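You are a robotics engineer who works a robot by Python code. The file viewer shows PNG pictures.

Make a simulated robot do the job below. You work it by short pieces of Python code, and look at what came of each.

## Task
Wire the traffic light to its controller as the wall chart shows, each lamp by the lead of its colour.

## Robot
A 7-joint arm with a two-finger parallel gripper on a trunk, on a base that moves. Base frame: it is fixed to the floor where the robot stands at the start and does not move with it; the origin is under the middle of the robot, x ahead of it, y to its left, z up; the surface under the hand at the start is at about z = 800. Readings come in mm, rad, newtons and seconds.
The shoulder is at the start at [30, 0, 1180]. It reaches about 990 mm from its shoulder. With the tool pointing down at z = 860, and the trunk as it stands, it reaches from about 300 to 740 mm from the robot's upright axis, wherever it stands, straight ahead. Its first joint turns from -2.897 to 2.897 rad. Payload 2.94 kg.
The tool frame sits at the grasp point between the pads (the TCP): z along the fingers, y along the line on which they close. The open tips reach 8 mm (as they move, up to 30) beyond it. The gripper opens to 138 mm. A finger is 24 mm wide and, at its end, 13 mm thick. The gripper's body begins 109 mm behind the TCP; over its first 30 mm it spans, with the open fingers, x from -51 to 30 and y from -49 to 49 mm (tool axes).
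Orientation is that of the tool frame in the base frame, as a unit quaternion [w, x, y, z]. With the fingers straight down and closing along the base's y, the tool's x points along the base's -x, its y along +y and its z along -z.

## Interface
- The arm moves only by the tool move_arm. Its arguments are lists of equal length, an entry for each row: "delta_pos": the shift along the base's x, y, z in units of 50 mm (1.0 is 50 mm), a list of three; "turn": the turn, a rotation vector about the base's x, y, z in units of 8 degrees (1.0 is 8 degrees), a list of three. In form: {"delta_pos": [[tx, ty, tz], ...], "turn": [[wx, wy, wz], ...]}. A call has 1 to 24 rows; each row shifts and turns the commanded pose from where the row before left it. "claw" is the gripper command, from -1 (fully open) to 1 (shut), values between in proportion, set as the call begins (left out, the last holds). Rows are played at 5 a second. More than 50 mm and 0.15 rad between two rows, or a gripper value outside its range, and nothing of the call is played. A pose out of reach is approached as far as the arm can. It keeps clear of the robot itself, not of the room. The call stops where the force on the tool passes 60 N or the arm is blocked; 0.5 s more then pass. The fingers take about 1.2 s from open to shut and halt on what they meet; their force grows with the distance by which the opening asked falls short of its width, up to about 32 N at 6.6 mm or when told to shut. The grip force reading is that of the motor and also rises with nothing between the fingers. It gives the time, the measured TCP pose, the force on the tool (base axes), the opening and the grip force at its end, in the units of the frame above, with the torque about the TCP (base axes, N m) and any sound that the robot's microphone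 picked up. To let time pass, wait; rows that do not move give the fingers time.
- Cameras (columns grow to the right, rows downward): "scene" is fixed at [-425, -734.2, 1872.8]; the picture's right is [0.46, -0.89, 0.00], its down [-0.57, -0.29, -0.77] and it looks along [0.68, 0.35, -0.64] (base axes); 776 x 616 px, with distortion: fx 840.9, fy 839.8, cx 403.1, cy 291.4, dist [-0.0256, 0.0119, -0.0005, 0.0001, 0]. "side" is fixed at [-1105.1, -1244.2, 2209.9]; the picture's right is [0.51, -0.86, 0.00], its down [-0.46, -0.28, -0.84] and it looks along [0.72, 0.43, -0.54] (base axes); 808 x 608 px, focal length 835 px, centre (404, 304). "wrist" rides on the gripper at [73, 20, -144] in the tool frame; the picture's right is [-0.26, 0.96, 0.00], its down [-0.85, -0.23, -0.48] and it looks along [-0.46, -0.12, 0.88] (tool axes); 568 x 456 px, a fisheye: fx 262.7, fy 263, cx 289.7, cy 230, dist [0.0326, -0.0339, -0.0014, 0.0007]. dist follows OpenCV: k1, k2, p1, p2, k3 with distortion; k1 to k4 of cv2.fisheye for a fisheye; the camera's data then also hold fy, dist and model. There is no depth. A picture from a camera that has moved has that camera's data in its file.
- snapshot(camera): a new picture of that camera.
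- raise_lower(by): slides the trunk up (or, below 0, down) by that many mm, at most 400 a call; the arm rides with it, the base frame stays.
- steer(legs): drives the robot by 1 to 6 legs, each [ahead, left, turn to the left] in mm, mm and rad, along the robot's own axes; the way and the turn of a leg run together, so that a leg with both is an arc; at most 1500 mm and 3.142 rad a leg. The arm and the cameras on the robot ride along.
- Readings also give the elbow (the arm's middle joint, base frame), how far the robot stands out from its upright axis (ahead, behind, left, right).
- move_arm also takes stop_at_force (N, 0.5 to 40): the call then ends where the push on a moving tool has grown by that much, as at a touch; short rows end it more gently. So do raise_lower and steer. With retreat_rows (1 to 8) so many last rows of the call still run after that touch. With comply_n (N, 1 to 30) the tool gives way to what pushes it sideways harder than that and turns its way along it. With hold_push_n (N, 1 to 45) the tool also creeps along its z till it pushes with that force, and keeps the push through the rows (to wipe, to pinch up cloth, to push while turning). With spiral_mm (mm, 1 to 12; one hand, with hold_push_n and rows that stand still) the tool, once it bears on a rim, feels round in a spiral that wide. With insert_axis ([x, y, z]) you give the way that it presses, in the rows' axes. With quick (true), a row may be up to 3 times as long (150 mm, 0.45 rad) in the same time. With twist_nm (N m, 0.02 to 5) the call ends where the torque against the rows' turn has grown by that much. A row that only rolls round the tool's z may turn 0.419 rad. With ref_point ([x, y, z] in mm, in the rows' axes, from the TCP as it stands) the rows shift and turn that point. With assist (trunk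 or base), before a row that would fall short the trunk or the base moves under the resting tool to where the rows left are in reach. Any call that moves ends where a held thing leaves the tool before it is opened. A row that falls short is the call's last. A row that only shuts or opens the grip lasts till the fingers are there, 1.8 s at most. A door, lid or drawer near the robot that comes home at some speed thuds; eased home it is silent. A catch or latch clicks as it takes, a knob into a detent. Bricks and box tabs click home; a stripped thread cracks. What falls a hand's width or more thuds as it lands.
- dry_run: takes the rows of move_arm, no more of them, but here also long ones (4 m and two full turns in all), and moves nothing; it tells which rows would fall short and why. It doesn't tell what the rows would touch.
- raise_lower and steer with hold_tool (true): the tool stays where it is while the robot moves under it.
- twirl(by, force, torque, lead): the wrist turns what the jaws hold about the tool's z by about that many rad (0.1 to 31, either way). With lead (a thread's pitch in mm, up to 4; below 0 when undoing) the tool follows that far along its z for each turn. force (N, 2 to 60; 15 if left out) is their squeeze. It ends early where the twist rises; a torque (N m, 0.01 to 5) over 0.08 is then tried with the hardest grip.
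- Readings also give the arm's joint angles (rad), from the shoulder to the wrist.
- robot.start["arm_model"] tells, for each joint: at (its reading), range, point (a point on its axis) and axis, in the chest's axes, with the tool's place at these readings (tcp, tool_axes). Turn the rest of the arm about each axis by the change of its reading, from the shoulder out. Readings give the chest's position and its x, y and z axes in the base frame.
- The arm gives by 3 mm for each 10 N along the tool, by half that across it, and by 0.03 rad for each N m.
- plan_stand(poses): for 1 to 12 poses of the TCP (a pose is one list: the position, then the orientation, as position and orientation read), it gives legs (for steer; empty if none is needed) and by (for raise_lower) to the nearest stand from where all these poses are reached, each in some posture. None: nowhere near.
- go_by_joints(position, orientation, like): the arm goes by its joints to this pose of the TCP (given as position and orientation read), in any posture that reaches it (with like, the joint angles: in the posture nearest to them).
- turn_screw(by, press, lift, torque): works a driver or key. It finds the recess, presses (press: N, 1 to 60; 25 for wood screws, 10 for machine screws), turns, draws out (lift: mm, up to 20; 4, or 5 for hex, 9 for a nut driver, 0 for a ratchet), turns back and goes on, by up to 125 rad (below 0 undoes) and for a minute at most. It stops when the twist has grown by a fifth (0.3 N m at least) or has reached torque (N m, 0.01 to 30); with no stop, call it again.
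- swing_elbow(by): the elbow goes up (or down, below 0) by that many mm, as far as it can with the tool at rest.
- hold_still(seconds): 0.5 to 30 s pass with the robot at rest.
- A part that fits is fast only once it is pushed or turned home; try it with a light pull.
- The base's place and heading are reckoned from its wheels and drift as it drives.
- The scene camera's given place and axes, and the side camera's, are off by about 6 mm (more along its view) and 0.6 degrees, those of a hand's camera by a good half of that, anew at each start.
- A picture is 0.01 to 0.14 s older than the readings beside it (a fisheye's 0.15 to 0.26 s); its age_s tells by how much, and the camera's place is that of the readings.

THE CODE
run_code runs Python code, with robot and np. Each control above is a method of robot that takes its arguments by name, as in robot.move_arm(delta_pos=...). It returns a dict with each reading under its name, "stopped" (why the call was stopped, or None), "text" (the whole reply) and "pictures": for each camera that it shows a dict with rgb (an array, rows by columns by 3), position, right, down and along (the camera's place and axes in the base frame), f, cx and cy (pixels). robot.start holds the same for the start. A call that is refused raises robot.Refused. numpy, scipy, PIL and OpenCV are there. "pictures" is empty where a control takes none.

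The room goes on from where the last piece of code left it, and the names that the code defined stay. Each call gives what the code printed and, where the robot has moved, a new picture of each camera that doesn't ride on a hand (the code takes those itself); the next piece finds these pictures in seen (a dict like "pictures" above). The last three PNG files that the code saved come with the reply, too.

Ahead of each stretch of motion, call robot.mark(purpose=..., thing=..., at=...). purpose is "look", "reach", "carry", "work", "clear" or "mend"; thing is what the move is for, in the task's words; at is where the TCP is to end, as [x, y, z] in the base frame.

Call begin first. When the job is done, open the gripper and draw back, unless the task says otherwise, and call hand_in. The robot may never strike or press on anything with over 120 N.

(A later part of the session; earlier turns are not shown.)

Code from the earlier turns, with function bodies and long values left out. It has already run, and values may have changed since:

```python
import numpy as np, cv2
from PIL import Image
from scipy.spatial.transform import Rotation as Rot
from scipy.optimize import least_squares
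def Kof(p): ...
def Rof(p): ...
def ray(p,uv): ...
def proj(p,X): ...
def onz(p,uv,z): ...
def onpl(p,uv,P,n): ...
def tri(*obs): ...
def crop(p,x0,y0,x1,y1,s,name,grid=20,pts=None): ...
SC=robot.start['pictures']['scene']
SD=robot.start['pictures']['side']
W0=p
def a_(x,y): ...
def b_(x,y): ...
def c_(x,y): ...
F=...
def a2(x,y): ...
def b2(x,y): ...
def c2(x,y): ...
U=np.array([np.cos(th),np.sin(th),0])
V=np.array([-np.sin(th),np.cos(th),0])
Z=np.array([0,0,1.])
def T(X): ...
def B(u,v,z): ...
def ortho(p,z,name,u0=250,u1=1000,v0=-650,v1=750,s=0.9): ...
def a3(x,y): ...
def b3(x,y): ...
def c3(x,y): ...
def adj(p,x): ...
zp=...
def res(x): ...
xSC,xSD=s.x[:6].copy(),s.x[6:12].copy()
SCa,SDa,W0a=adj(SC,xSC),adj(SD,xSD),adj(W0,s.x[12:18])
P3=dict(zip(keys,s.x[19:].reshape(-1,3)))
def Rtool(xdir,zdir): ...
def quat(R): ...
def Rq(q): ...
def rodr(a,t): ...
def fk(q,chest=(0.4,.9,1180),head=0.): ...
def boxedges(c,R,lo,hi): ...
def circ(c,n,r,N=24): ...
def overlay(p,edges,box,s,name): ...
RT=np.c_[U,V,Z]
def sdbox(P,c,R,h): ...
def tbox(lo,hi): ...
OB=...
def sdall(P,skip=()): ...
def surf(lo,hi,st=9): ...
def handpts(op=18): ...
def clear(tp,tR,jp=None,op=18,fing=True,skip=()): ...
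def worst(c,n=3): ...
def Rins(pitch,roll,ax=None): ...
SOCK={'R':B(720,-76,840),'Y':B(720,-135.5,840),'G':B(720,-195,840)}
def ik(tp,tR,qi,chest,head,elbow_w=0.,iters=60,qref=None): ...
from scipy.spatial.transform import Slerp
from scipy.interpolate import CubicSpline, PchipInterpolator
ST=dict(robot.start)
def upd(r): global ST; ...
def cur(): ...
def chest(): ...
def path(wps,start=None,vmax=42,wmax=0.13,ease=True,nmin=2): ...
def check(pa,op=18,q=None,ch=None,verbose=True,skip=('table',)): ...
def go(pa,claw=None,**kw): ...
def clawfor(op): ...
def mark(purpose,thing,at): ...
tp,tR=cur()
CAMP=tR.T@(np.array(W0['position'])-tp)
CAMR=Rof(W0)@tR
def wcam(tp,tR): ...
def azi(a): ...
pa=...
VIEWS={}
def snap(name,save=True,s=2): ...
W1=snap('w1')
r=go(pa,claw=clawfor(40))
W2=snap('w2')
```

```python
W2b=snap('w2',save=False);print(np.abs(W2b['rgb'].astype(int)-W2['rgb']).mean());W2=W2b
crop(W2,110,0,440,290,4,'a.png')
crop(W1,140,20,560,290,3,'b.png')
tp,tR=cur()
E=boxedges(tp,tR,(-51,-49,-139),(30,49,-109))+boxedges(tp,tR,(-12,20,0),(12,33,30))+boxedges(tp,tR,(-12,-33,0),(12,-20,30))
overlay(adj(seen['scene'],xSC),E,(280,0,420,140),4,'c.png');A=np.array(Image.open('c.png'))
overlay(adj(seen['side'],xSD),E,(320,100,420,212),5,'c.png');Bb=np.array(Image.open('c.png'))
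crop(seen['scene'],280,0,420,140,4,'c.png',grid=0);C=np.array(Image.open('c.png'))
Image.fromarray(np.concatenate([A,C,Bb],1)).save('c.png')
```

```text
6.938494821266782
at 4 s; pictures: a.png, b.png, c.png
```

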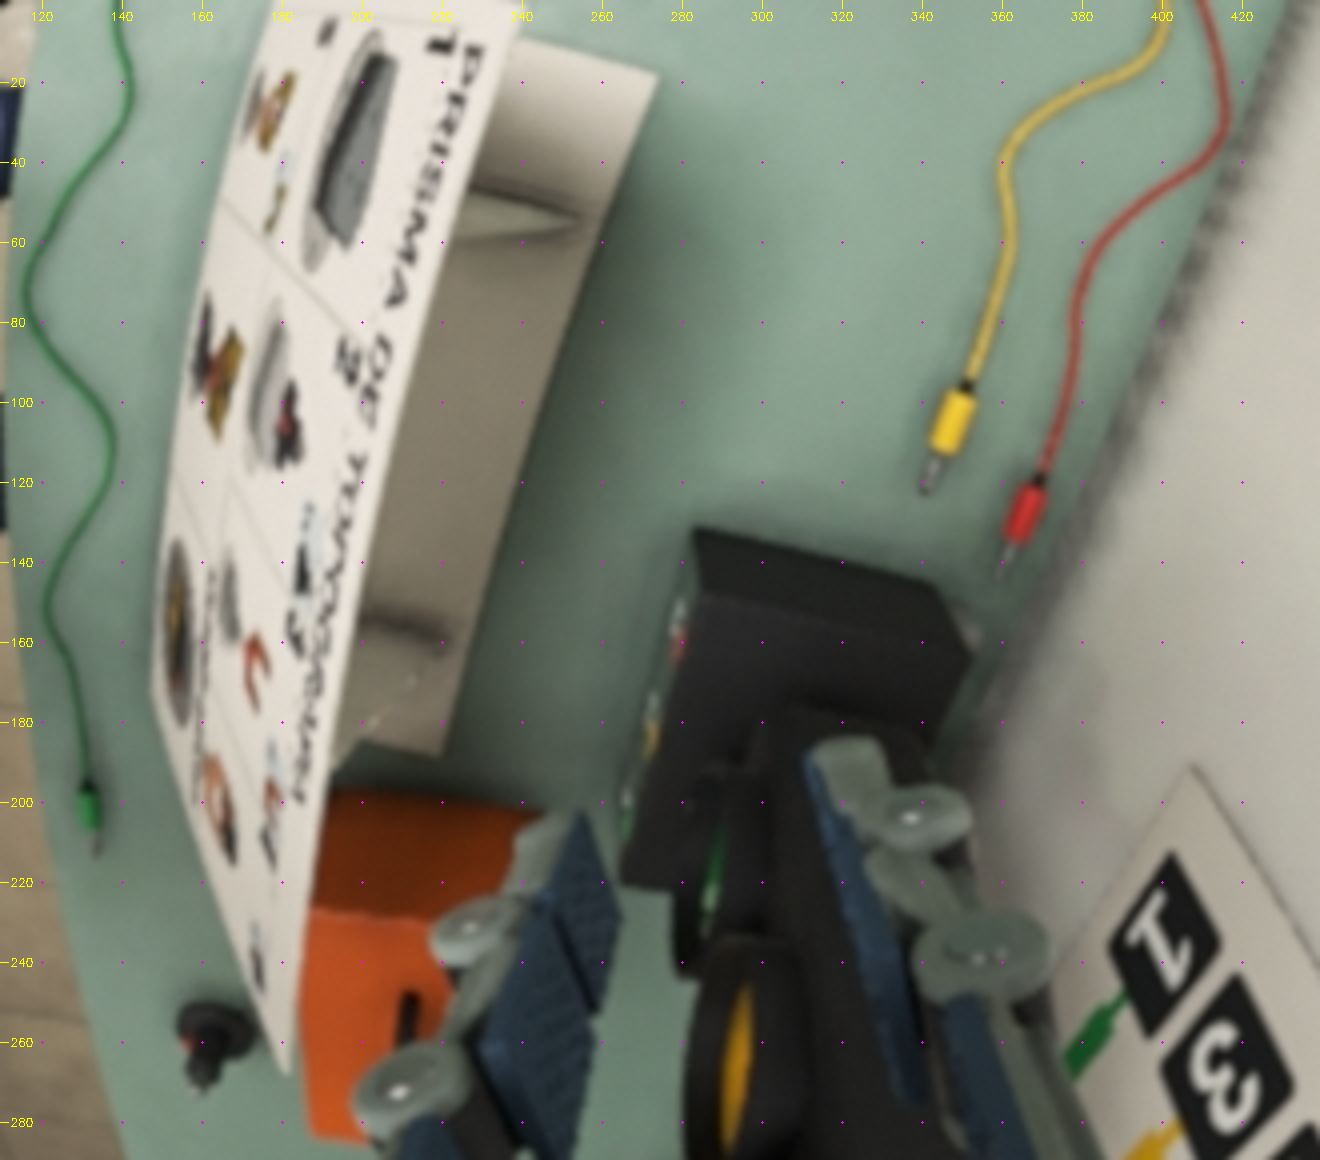

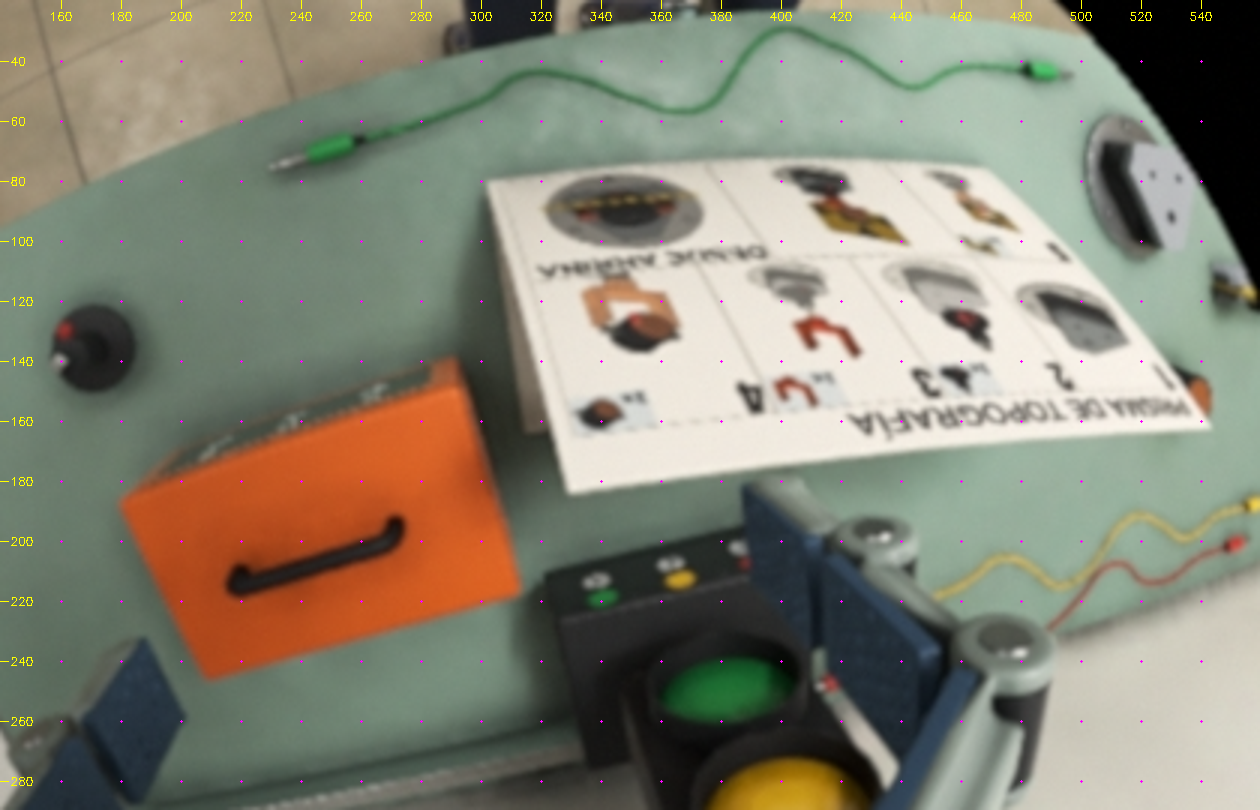

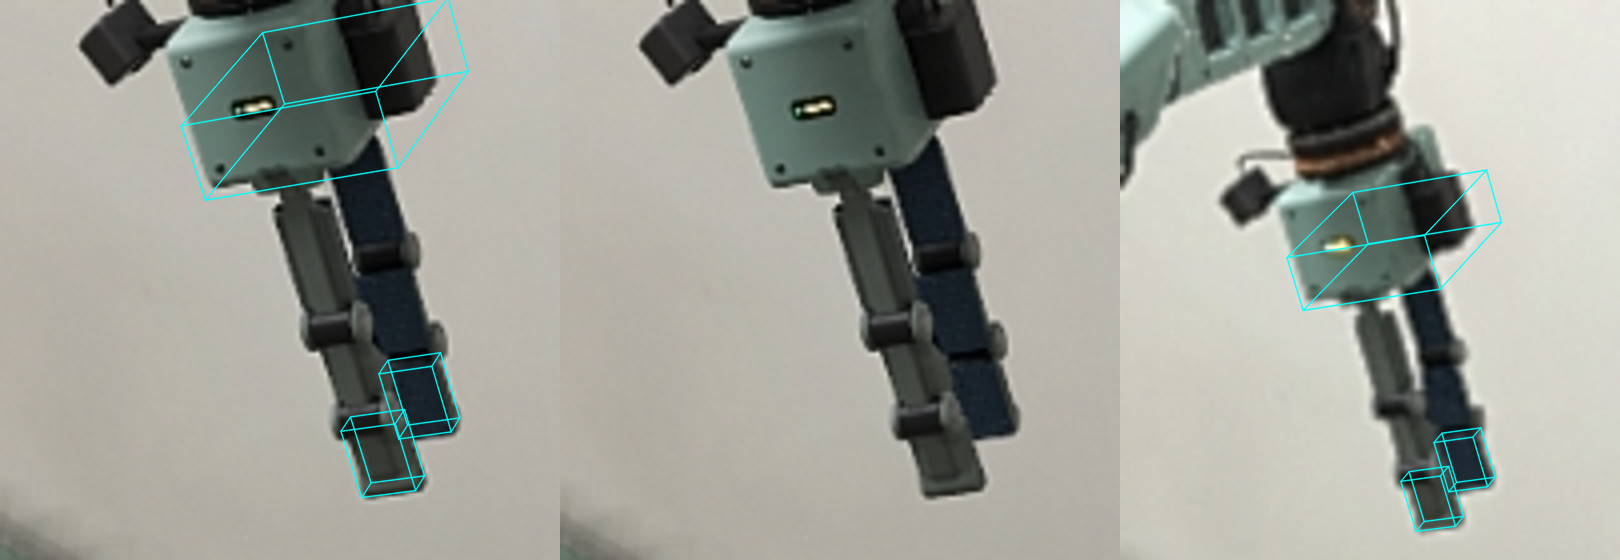

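```python
OBS={k:{n:u for n,u in zip(('SC','SD','w0'),v) if u is not None} for k,v in F.items()}
def add(view,box,s,d):
    for k,(x,y) in d.items(): OBS.setdefault(k,{})[view]=(box[0]+x/s-.5,box[1]+y/s-.5)
add('w2',(110,0),4,{'ybody':(953,423),'ytip':(924,495),'rbody':(1025,512),'base_bot_FL':(694,527),'base_top_FL':(702,590),'base_top_BL':(974,656),'base_top_FR':(619,885),
  'card_top_R':(288,1075),'card_bl_R':(150,692),'foot_BR':(443,755),'foot_BL':(658,75),'gbody':(88,811),'gtip':(98,858),'sR':(678,612),'dotR':(679,646),'sY':(652,704),'dotY':(652,738),'sG':(627,795),'dotG':(627,828),'chartBL':(1192,763),'box_top_BL':(None,None)} if False else
 {'ybody':(953,423),'ytip':(924,495),'rbody':(1025,512),'base_bot_FL':(694,527),'base_top_FL':(702,590),'base_top_FR':(619,885),
  'card_top_R':(288,1075),'card_bl_R':(150,692),'foot_BR':(443,755),'gbody':(88,811),'gtip':(98,858),'sR':(678,612),'dotR':(679,646),'sY':(652,704),'dotY':(652,738),'sG':(627,795),'dotG':(627,828)})
add('w2',(340,170),5,{'chartTL':(739,851)})
add('w1',(140,20),3,{'gbody':(331,150),'gtip':(269,168),'gbody2':(1043,70),'card_bl_R':(487,181),'card_top_R':(568,494),'card_top_L':(1212,429),'foot_BR':(524,433),'box_top_FL':(463,386),'box_bot_FL':(456,357),'box_top_FR':(120,502),'box_top_BR':(209,680),'box_top_BL':(522,594),
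  'sG':(596,581),'sY':(671,564),'dotG':(603,598),'dotY':(680,580),'rbody2':(1236,544),'hole1':(1178,179),'hole2':(1172,217),'hole3':(1152,175),'base_top_FR':(561,622)})
add('SC',(340,230),4,{'sG':(643,416)});add('w0',(130,80),4,{'rbody':(871,899),'ytip':(876,840)})
OBS['card_top_L']['SC']=(300.5,171.5);OBS['card_top_L']['SD']=(337,235.5)
OBS['base_bot_FL']['SD']=b_(462,447)
zp.update({'rbody':809,'base_bot_FL':800})
def mount(v,m,e=np.zeros(6)):
    tp,tR=v['tcp'];q=dict(v)
    Rc=Rof(v)@tR;pc=tR.T@(np.array(v['position'])-tp)
    Rc=Rc@Rot.from_rotvec(m[3:6]).as_matrix().T;pc=pc+m[:3]
    tR2=Rot.from_rotvec(e[3:6]).as_matrix()@tR
    q['position']=tp+e[:3]+tR2@pc;q['right'],q['down'],q['along']=Rc@tR2.T
    return q
TOOLOBS=[]   # (view, tool point, pixel)
def bundle(verbose=True):
    global SCa,SDa,xSC,xSD,MNT,CAM,DZ
    keys=[k for k in OBS if len(OBS[k])>=2 or k in zp];vn=sorted({v for k in keys for v in OBS[k]}-{'SC','SD'})
    def cams(x):
        c={'SC':adj(SC,x[:6]),'SD':adj(SD,x[6:12])}
        for i,v in enumerate(vn): c[v]=mount(VIEWS[v],x[12:18],x[19+6*i:25+6*i])
        return c
    n0=19+6*len(vn);c0=cams(np.r_[xSC,xSD,np.zeros(n0-12)])
    X0=np.array([P3[k] if k in P3 else (tri(*[(c0[v],u) for v,u in OBS[k].items()])[0] if len(OBS[k])>1 else onz(c0[list(OBS[k])[0]],list(OBS[k].values())[0],zp[k])) for k in keys])
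    idx={v:[i for i,k in enumerate(keys) if v in OBS[k]] for v in c0};uv={v:np.array([OBS[keys[i]][v] for i in idx[v]]) for v in c0}
    zi=[keys.index(k) for k in zp];zv=np.array(list(zp.values()))
    def res(x):
        c=cams(x);X=x[n0:].reshape(-1,3);r=[]
        for v in c: r.append(((proj(c[v],X[idx[v]])-uv[v])/0.5).ravel())
        r+=[x[:3]/5,x[3:6]/.007,x[6:9]/5,x[9:12]/.007,x[12:15]/2.5,x[15:18]/.004,(X[zi,2]-zv-x[18])/1.5,[x[18]/3]]
        for i,v in enumerate(vn):
            e=x[19+6*i:25+6*i];r+=[e[:3]/([4,4,.5] if v=='w0' else .4),e[3:]/([.0015,.0015,.008] if v=='w0' else .0015)]
        for v,Pt,u in TOOLOBS:
            if v in c and v not in('SC','SD'): r.append((proj(mount(VIEWS[v],x[12:18]),VIEWS[v]['tcp'][0]+VIEWS[v]['tcp'][1]@np.array(Pt))-u)/1.0)
            else: r.append((proj(c[v],Pt)-u)/0.7)
        return np.concatenate([np.ravel(a) for a in r])
    s=least_squares(res,np.r_[xSC,xSD,np.zeros(n0-12),X0.ravel()],loss='soft_l1',x_scale='jac',max_nfev=40)
    x=s.x;xSC,xSD,MNT,DZ=x[:6].copy(),x[6:12].copy(),x[12:18].copy(),x[18];CAM=cams(x);SCa,SDa=CAM['SC'],CAM['SD']
    P3.update(zip(keys,x[n0:].reshape(-1,3)))
    print('cost',s.cost,'mount',MNT[:3],np.array2string(np.degrees(MNT[3:]),precision=2),'dz',DZ)
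    for i,v in enumerate(vn): print(v,x[19+6*i:22+6*i],np.array2string(np.degrees(x[22+6*i:25+6*i]),precision=2))
    for k in keys:
        if verbose is True or (verbose and k in verbose): print(k,T(P3[k]),{v:round(float(np.linalg.norm(proj(CAM[v],P3[k])-u)),1) for v,u in OBS[k].items()})
bundle()
print('wall',[T(onz(CAM['w2'],(110+x/4,y/4),800)) for x,y in((1250,85),(1150,300),(1085,455))], T(onpl(CAM['w2'],(110+1192/4-.5,763/4-.5),(0,0,987),Z)))
```

```text
cost 44.81962016758492 mount [ 0.3  0.4 -0.7] [-0.24 -0.04  0.06] dz -1.3017081457076922
w0 [-0.5 -1.7  0.1] [-0.03  0.   -0.21]
w1 [0.  0.  0.1] [ 0.05 -0.05 -0.04]
w2 [-0.  -0.  -0.1] [0.01 0.01 0.04]
card_bl_R [ 410.6 -193.   801.7] {'SC': 0.5, 'SD': 0.5, 'w0': 0.1, 'w2': 1.0, 'w1': 0.4}
card_top_R [ 560.2 -212.7 1062.3] {'SC': 0.8, 'SD': 1.0, 'w0': 0.1, 'w2': 0.1, 'w1': 0.8}
box_top_FL [ 530.5 -250.7  911.8] {'SC': 0.7, 'SD': 0.1, 'w0': 0.4, 'w1': 1.0}
box_top_FR [ 529.4 -487.1  913.4] {'SC': 0.4, 'SD': 0.5, 'w0': 0.4, 'w1': 0.3}
box_top_BL [ 677.2 -251.2  911.5] {'SC': 0.2, 'SD': 0.7, 'w0': 0.5, 'w1': 0.3}
box_top_BR [ 675.8 -487.1  911.4] {'SC': 0.3, 'SD': 0.3, 'w1': 0.2}
box_bot_FL [ 529.8 -251.4  800.6] {'SC': 0.5, 'SD': 0.1, 'w0': 0.2, 'w1': 0.6}
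box_bot_FR [ 530.1 -487.1  799.2] {'SC': 0.3, 'SD': 0.1, 'w0': 0.9}
s1 [ 528.3 -309.6  839.1] {'SC': 0.0, 'SD': 0.4, 'w0': 0.4}
s2 [ 528.1 -369.9  840.2] {'SC': 0.1, 'SD': 0.2, 'w0': 0.4}
s3 [ 528.  -430.   840.4] {'SC': 0.1, 'SD': 0.1, 'w0': 0.1}
dotR [722.  -76.3 872.1] {'SD': 0.5, 'w0': 0.3, 'w2': 0.1}
dotY [ 719.2 -135.6  871.5] {'SC': 0.3, 'SD': 0.2, 'w0': 0.2, 'w2': 0.2, 'w1': 0.2}
dotG [ 716.3 -196.2  872.7] {'SC': 0.2, 'SD': 0.1, 'w0': 0.4, 'w2': 0.9, 'w1': 0.2}
sR [723.  -74.  839.5] {'SC': 0.1, 'SD': 0.6, 'w2': 0.4}
sY [ 720.5 -134.2  840. ] {'SC': 0.2, 'SD': 0.1, 'w2': 0.4, 'w1': 0.4}
base_top_FR [ 718.8 -231.9  886.4] {'SC': 0.5, 'SD': 0.4, 'w0': 0.9, 'w2': 0.5, 'w1': 0.7}
base_top_BR [ 862.  -238.6  885.7] {'SC': 0.4, 'SD': 0.3, 'w0': 0.3}
base_top_FL [725.5 -38.3 885.1] {'SD': 0.2, 'w0': 0.7, 'w2': 0.7}
gtip [ 350.7 -335.   805.1] {'SC': 0.1, 'SD': 0.2, 'w0': 0.2, 'w2': 0.2, 'w1': 0.4}
gbody [ 351.8 -289.7  806.8] {'SC': 0.2, 'SD': 0.7, 'w0': 0.2, 'w2': 0.3, 'w1': 1.1}
ybody [844.1  56.9 807.6] {'SC': 0.6, 'w0': 0.2, 'w2': 0.9}
card_bl_L [463.3 222.6 802. ] {'SC': 0.3, 'SD': 0.5, 'w0': 0.7}
gbody2 [373.1 319.9 807.4] {'SC': 0.1, 'SD': 0.3, 'w0': 0.3, 'w1': 0.3}
gtip2 [375.7 362.7 804.7] {'SC': 0.2, 'SD': 0.7, 'w0': 0.3}
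ybody2 [864.6 666.4 807.7] {'SC': 0.1, 'SD': 0.0, 'w0': 0.1}
rbody2 [909.2 625.1 807.8] {'SC': 0.3, 'SD': 0.4, 'w0': 0.1, 'w1': 0.1}
hole1 [470.4 450.2 851.7] {'SC': 0.4, 'SD': 0.2, 'w0': 0.3, 'w1': 0.3}
hole2 [507.7 424.8 853.1] {'SC': 0.1, 'SD': 0.2, 'w0': 0.2, 'w1': 0.0}
hole3 [468.2 403.9 852.7] {'SC': 0.3, 'SD': 0.1, 'w0': 0.2, 'w1': 0.4}
tabcorner [955.2 754.1 798.7] {'SC': 0.4, 'SD': 0.3, 'w0': 1.1}
ytop1 [595.9 711.3 902.6] {'SC': 0.3, 'SD': 0.3, 'w0': 0.2}
chartTL [ 948.3  -22.4 1288.6] {'SC': 0.3, 'SD': 0.6, 'w2': 0.1}
chartTR [ 932.3 -440.7 1287.8] {'SC': 0.2, 'SD': 0.3}
chartBR [ 933.  -441.4  987.6] {'SC': 0.3, 'SD': 0.6}
chR [ 935.8 -377.6 1196.7] {'SC': 0.1, 'SD': 0.2}
chY [ 934.8 -378.3 1119.1] {'SC': 0.1, 'SD': 0.1}
chG [ 935.9 -377.6 1040.2] {'SC': 0.0, 'SD': 0.0}
numTL [ 952.5  -51.4 1224.3] {'SC': 0.1, 'SD': 0.1}
colFR [ 759.7 -198.8 1269.6] {'SC': 0.0, 'SD': 0.0}
colFL [ 771.2  -72.7 1263.8] {'SC': 0.2, 'SD': 0.4}
colBL [ 840.   -81.4 1270.3] {'SC': 0.1, 'SD': 0.2}
ytip [843.4  11.4 807.6] {'w2': 0.2, 'w0': 0.3}
rbody [904.6  16.6 807.5] {'w2': 0.1, 'w0': 0.1}
base_bot_FL [725.7 -38.9 799. ] {'w2': 0.1, 'SD': 0.2}
foot_BR [ 601.  -218.8  795.8] {'w2': 0.2, 'w1': 0.2}
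sG [ 716.2 -196.   843.8] {'w2': 0.3, 'w1': 0.2, 'SC': 0.1}
card_top_L [ 615.6  206.6 1059. ] {'w1': 0.4, 'SC': 0.7, 'SD': 0.4}
wall [array([945.8, 300.5, 800. ]), array([933.8, 156.4, 800. ]), array([931.8,  57.4, 800. ])] [949.7 -22.5 987. ]
at 4 s; pictures: none, as the robot has not moved
```

```python
OB['wall']=(B(950,0,1200)+azi(-2)*100,np.c_[azi(-2),azi(88),Z],np.array([100,1500,1300.]))
R2=np.c_[azi(-2),azi(88),Z]
OB['base']=(B(792.5,-137.5,843),R2,np.array([71,97.5,44.]));OB['col']=(B(802,-138,1079),R2,np.array([42,63,191.]));OB['ctl']=tbox((529,-488,799),(678,-250,913))
BODY=np.r_[surf((-29,-49,-172),(30,49,-109)),surf((-51,-24,-170),(-29,24,-116))]
axY=azi(-91.5);RG=Rins(12,0,axY);ZG=23.7
gY=P3['ybody']-axY*3;TG=gY-RG[:,2]*ZG
pa=path([(B(790,78,1050),Rins(13,0,azi(-84))),(TG-RG[:,2]*55,RG)])
q,m=check(pa,op=40)
if m>15:
    mark('reach','yellow lead',pa['P'][-1]);r=go(pa,claw=clawfor(36))
```

```text
0 [ 680.   70. 1230.] [('fing-visor', 141), ('fing-card', 146)] q [ 0.5   0.29  0.98  1.58 -0.53  1.41  1.61] 
1 [ 693.   72. 1213.] [('fing-card', 136), ('fing-visor', 138)] q [ 0.43  0.35  0.92  1.56 -0.56  1.39  1.67] 
2 [ 717.   74. 1180.] [('fing-card', 122), ('fing-col', 135)] q [ 0.33  0.44  0.83  1.52 -0.6   1.37  1.76] 
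3 [ 739.   76. 1147.] [('fing-card', 118), ('body-col', 129)] q [ 0.25  0.52  0.74  1.48 -0.62  1.34  1.83] 
4 [ 759.   77. 1113.] [('fing-card', 122), ('body-col', 126)] q [ 0.18  0.6   0.65  1.43 -0.62  1.31  1.89] 
5 [ 777.   78. 1078.] [('body-col', 125), ('body-wall', 127)] q [ 0.11  0.68  0.56  1.37 -0.6   1.27  1.94] 
6 [ 793.   78. 1043.] [('body-wall', 110), ('fing-wall', 114)] q [ 0.06  0.76  0.49  1.32 -0.59  1.23  1.98] 
7 [ 808.   78. 1006.] [('body-wall', 96), ('fing-wall', 100)] q [ 0.02  0.83  0.42  1.27 -0.57  1.19  2.  ] 
8 [821.  78. 969.] [('body-wall', 82), ('fing-wall', 87)] q [-0.02  0.91  0.36  1.21 -0.55  1.15  2.01] 
9 [833.  77. 931.] [('body-wall', 71), ('wrist-wall', 74)] q [-0.05  1.    0.31  1.15 -0.53  1.12  2.01] 
10 [841.  77. 900.] [('body-wall', 63), ('wrist-wall', 65)] q [-0.07  1.07  0.27  1.09 -0.5   1.09  2.02] 
11 [845.  76. 885.] [('body-wall', 59), ('wrist-wall', 60)] q [-0.09  1.1   0.24  1.06 -0.48  1.08  2.01] 
stopped None | T [845.1  75.6 884.8] err [ 0.5 -0.6  0.2] rot [-0.1 -0.2  0.3] F [0.5 0.2 0.5] open 36.1 0.1 q [0.084, 1.169, 0.602, 1.073, -0.84, 1.176, 2.168] chest [179.8, -27.6, 1180.5]
["joints allow a turn about the tool's z of: [1.571, -5.236]"]
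at 7 s; pictures: scene, side
```

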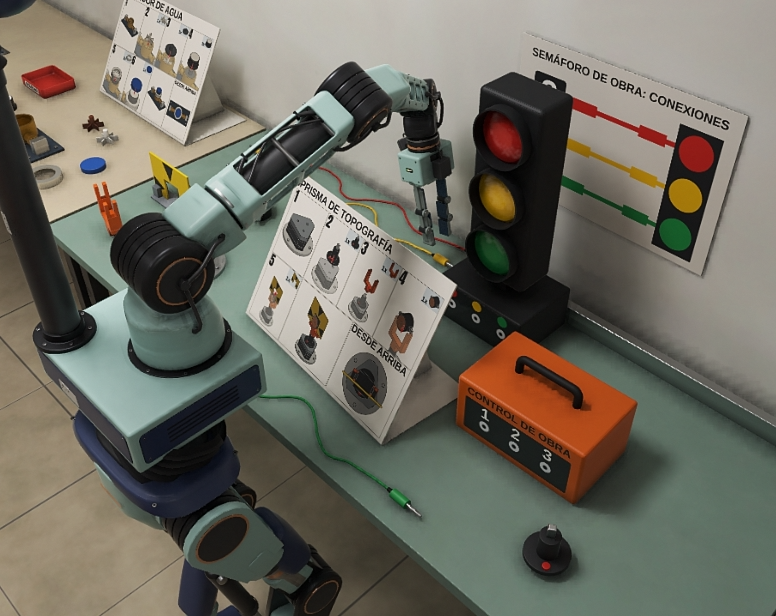

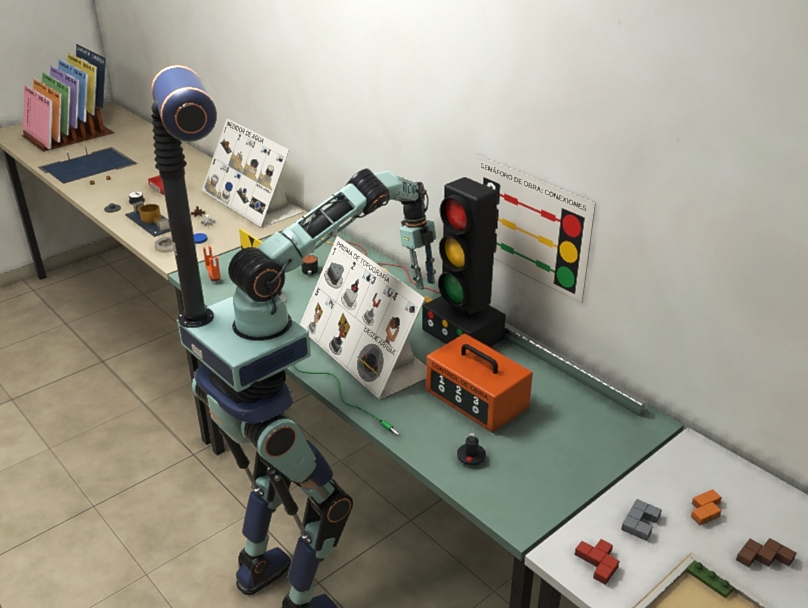

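```python
W3=snap('w3');c=mount(W3,MNT)
crop(W3,200,110,380,290,6,'a.png',pts=proj(c,[P3['ybody'],P3['ytip'],P3['rbody']]))
```

```text
at 7 s; pictures: w3.png, a.png
```

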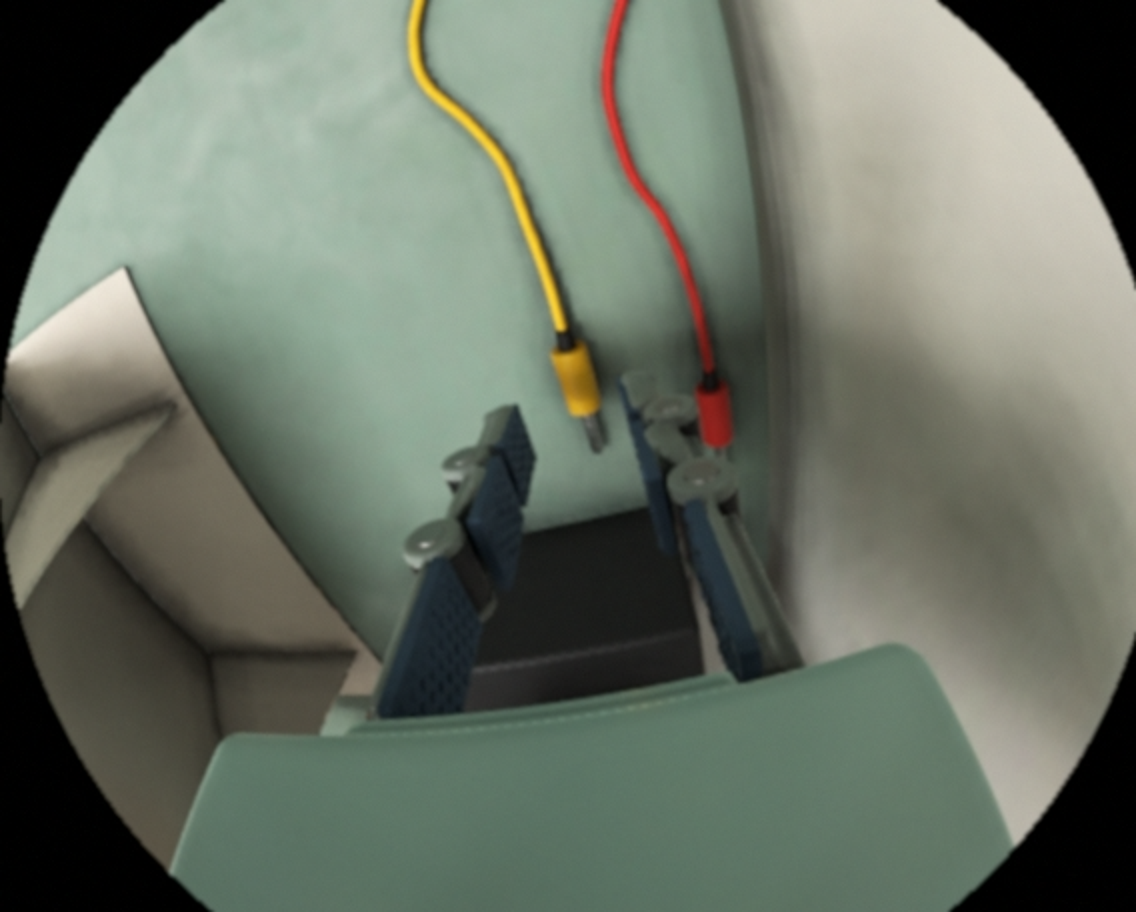

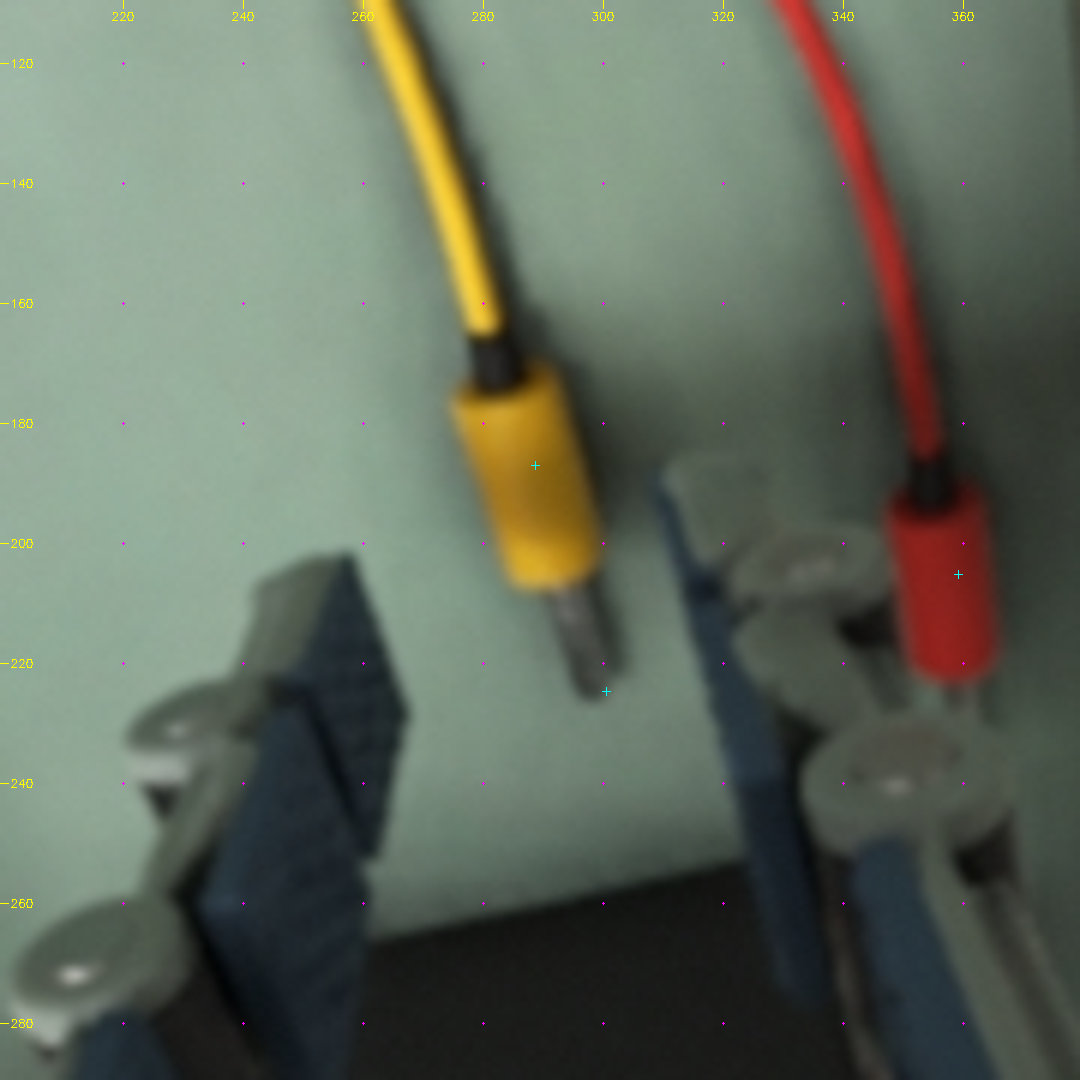

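```python
def px(box,s,x,y): return np.array([box[0]+x/s-.5,box[1]+y/s-.5])
tp,tR=W3['tcp'];c=mount(W3,MNT)
for Pt,u in (((12,-18,29.5),(352,552)),((-12,-18,29.5),(409,715)),((12,18,29.5),(660,478))):
    print(proj(c,tp+tR@np.array(Pt)),px((200,110),6,*u))
add('w3',(200,110),6,{'ybody':(527,477),'rbody':(944,582),'ytip':(594,696)})
OBS['base_bot_FL'].pop('w3',None)
bundle(['ybody','rbody','ytip','sR','sY','sG'])
PL=dict(r=9,L=36,pr=3.3,pl=27)
def plugedges(cn,ax,N=16):
    ax=ax/np.linalg.norm(ax)
    E=circ(cn-ax*PL['L']/2,ax,PL['r'],N)+circ(cn+ax*PL['L']/2,ax,PL['r'],N)+circ(cn+ax*(PL['L']/2+PL['pl']),ax,PL['pr'],8)
    return E+[(cn-ax*(PL['L']/2+8),cn+ax*(PL['L']/2+PL['pl']))]
overlay(CAM['w3'],plugedges(P3['ybody'],azi(-92))+plugedges(P3['rbody'],azi(-92)),(250,140,380,250),9,'a.png')
print('wall',[T(onz(CAM['w3'],np.array(u)/2,799)) for u in ((720,0),(750,200),(768,400))])
```

```text
[260.5 197.9] [258.2 201.5]
[270.3 226.6] [267.7 228.7]
[309.6 185.4] [309.5 189.2]
cost 45.899990266569546 mount [ 1.3  0.9 -0.6] [-0.17 -0.04  0.01] dz -1.0875942506692944
w0 [-0.4 -1.3  0.1] [-0.02  0.01 -0.21]
w1 [0.  0.1 0.1] [ 0.08 -0.06 -0.04]
w2 [-0.1 -0.  -0.1] [0.   0.06 0.02]
w3 [ 0.1 -0.   0. ] [-0.   -0.01  0.01]
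sR [722.1 -73.4 839.2] {'SC': 0.1, 'SD': 0.6, 'w2': 0.4}
sY [ 719.6 -133.7  839.8] {'SC': 0.2, 'SD': 0.1, 'w2': 0.5, 'w1': 0.4}
ybody [842.8  56.8 807.9] {'SC': 0.8, 'w0': 0.3, 'w2': 0.8, 'w3': 0.1}
ytip [841.6  12.2 807.8] {'w2': 0.4, 'w0': 0.2, 'w3': 0.1}
rbody [902.5  17.3 808. ] {'w2': 0.3, 'w0': 0.2, 'w3': 0.1}
sG [ 715.4 -195.6  843.6] {'w2': 0.3, 'w1': 0.2, 'SC': 0.1}
wall [array([940.9, 199.9, 799. ]), array([935.5, 114.4, 799. ]), array([933.6,   9.6, 799. ])]
at 7 s; pictures: a.png
```

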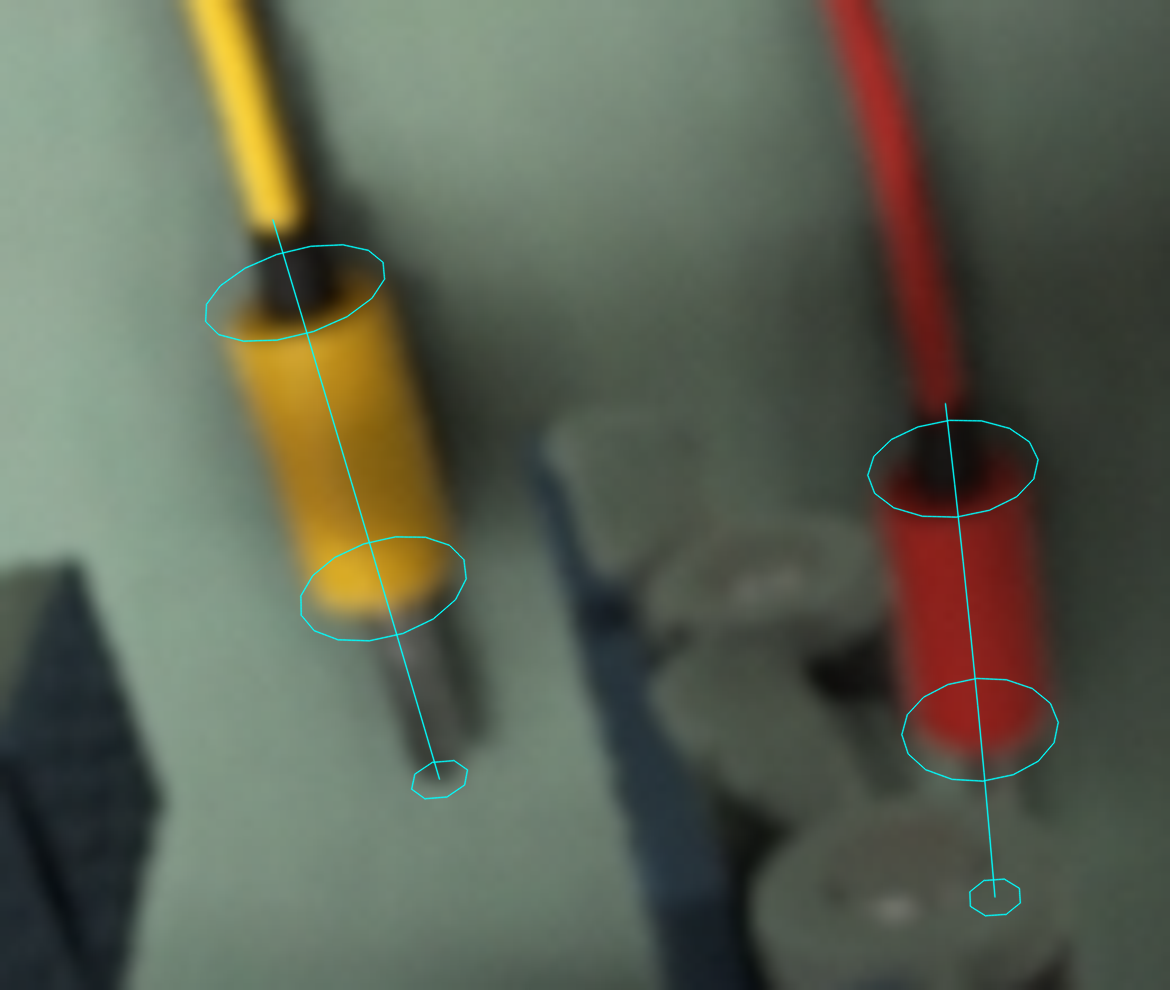

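```python
PL.update(r=8,L=32,pl=29)
axY=azi(-91.8);RG=Rins(8,0,axY);ZG=23.5
gY=P3['ybody']-axY*1.0;TG=gY-RG[:,2]*ZG
mark('reach','yellow lead',TG)
pa=path([(TG+Z*2,RG)],vmax=18);r=go(pa,claw=clawfor(28))
def touchdown(dmax=6,step=0.75,f=1.5):
    n=int(dmax/step)
    r=upd(robot.move_arm(delta_pos=[[0,0,-step/50]]*n,turn=[[0,0,0]]*n,stop_at_force=f))
    print(r['stopped'],T(r['position']),T(r['force']));return r
r=touchdown()
```

```text
stopped None | T [842.1  62.2 833. ] err [-0.8  1.2 -0.2] rot [0.  0.3 0.1] F [ 0.3  0.2 -0.2] open 28.4 0.0 q [0.136, 1.241, 0.592, 1.084, -0.82, 1.07, 2.131] chest [179.9, -27.5, 1180.5]
["joints allow a turn about the tool's z of: [1.571, -5.236]"]
stopped in row 5: the force on the tool changed by as much as was asked; the commanded pose now lies on the row's line, as far along as the tool got [842.   60.3 830.6] [-0.7 -0.5  0.6]
at 10 s; pictures: scene, side
```

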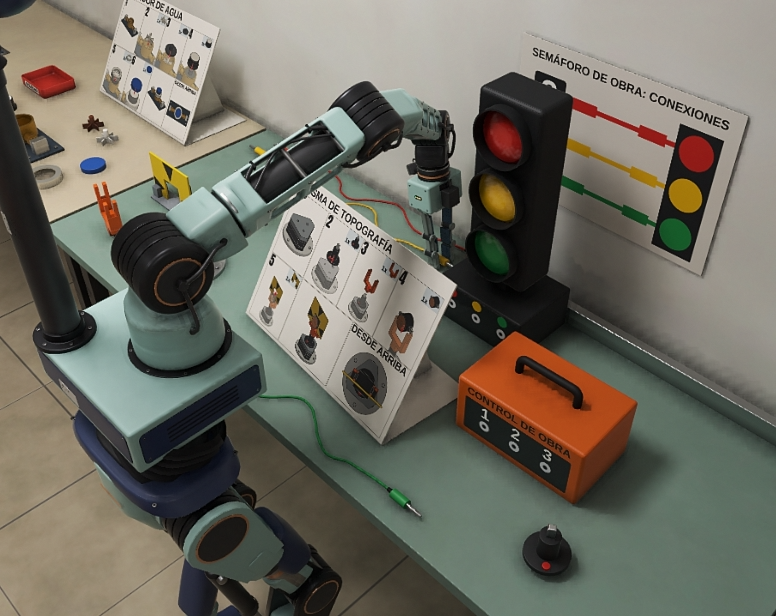

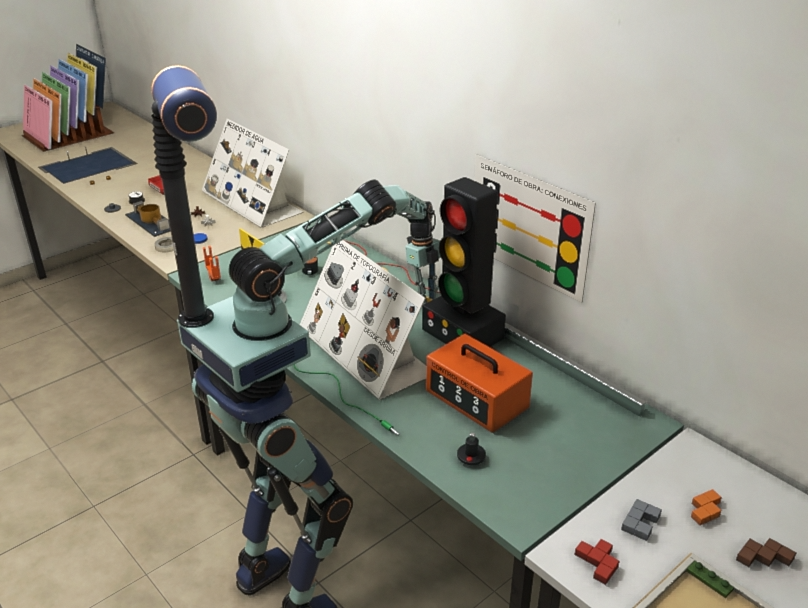

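```python
def shut(up=0.6):
    r=upd(robot.move_arm(delta_pos=[[0,0,up/50],[0,0,0],[0,0,0],[0,0,0]],turn=[[0,0,0]]*4,claw=1))
    print(r['stopped'],T(r['position']),T(r['force']),r['opening'],r['grip_force']);return r
r=shut()
W4=snap('w4');c=mount(W4,MNT);tp,tR=cur()
print('plug in tool',tR.T@(P3['ybody']-tp))
overlay(c,plugedges(P3['ybody'],axY),(220,140,360,290),7,'a.png')
```

```text
None [842.8  62.1 830.1] [-1.3  0.2 -0.6] 16.0 31.9
plug in tool [-2.1  0.2 22.7]
at 12 s; pictures: scene, side, w4.png, a.png
```

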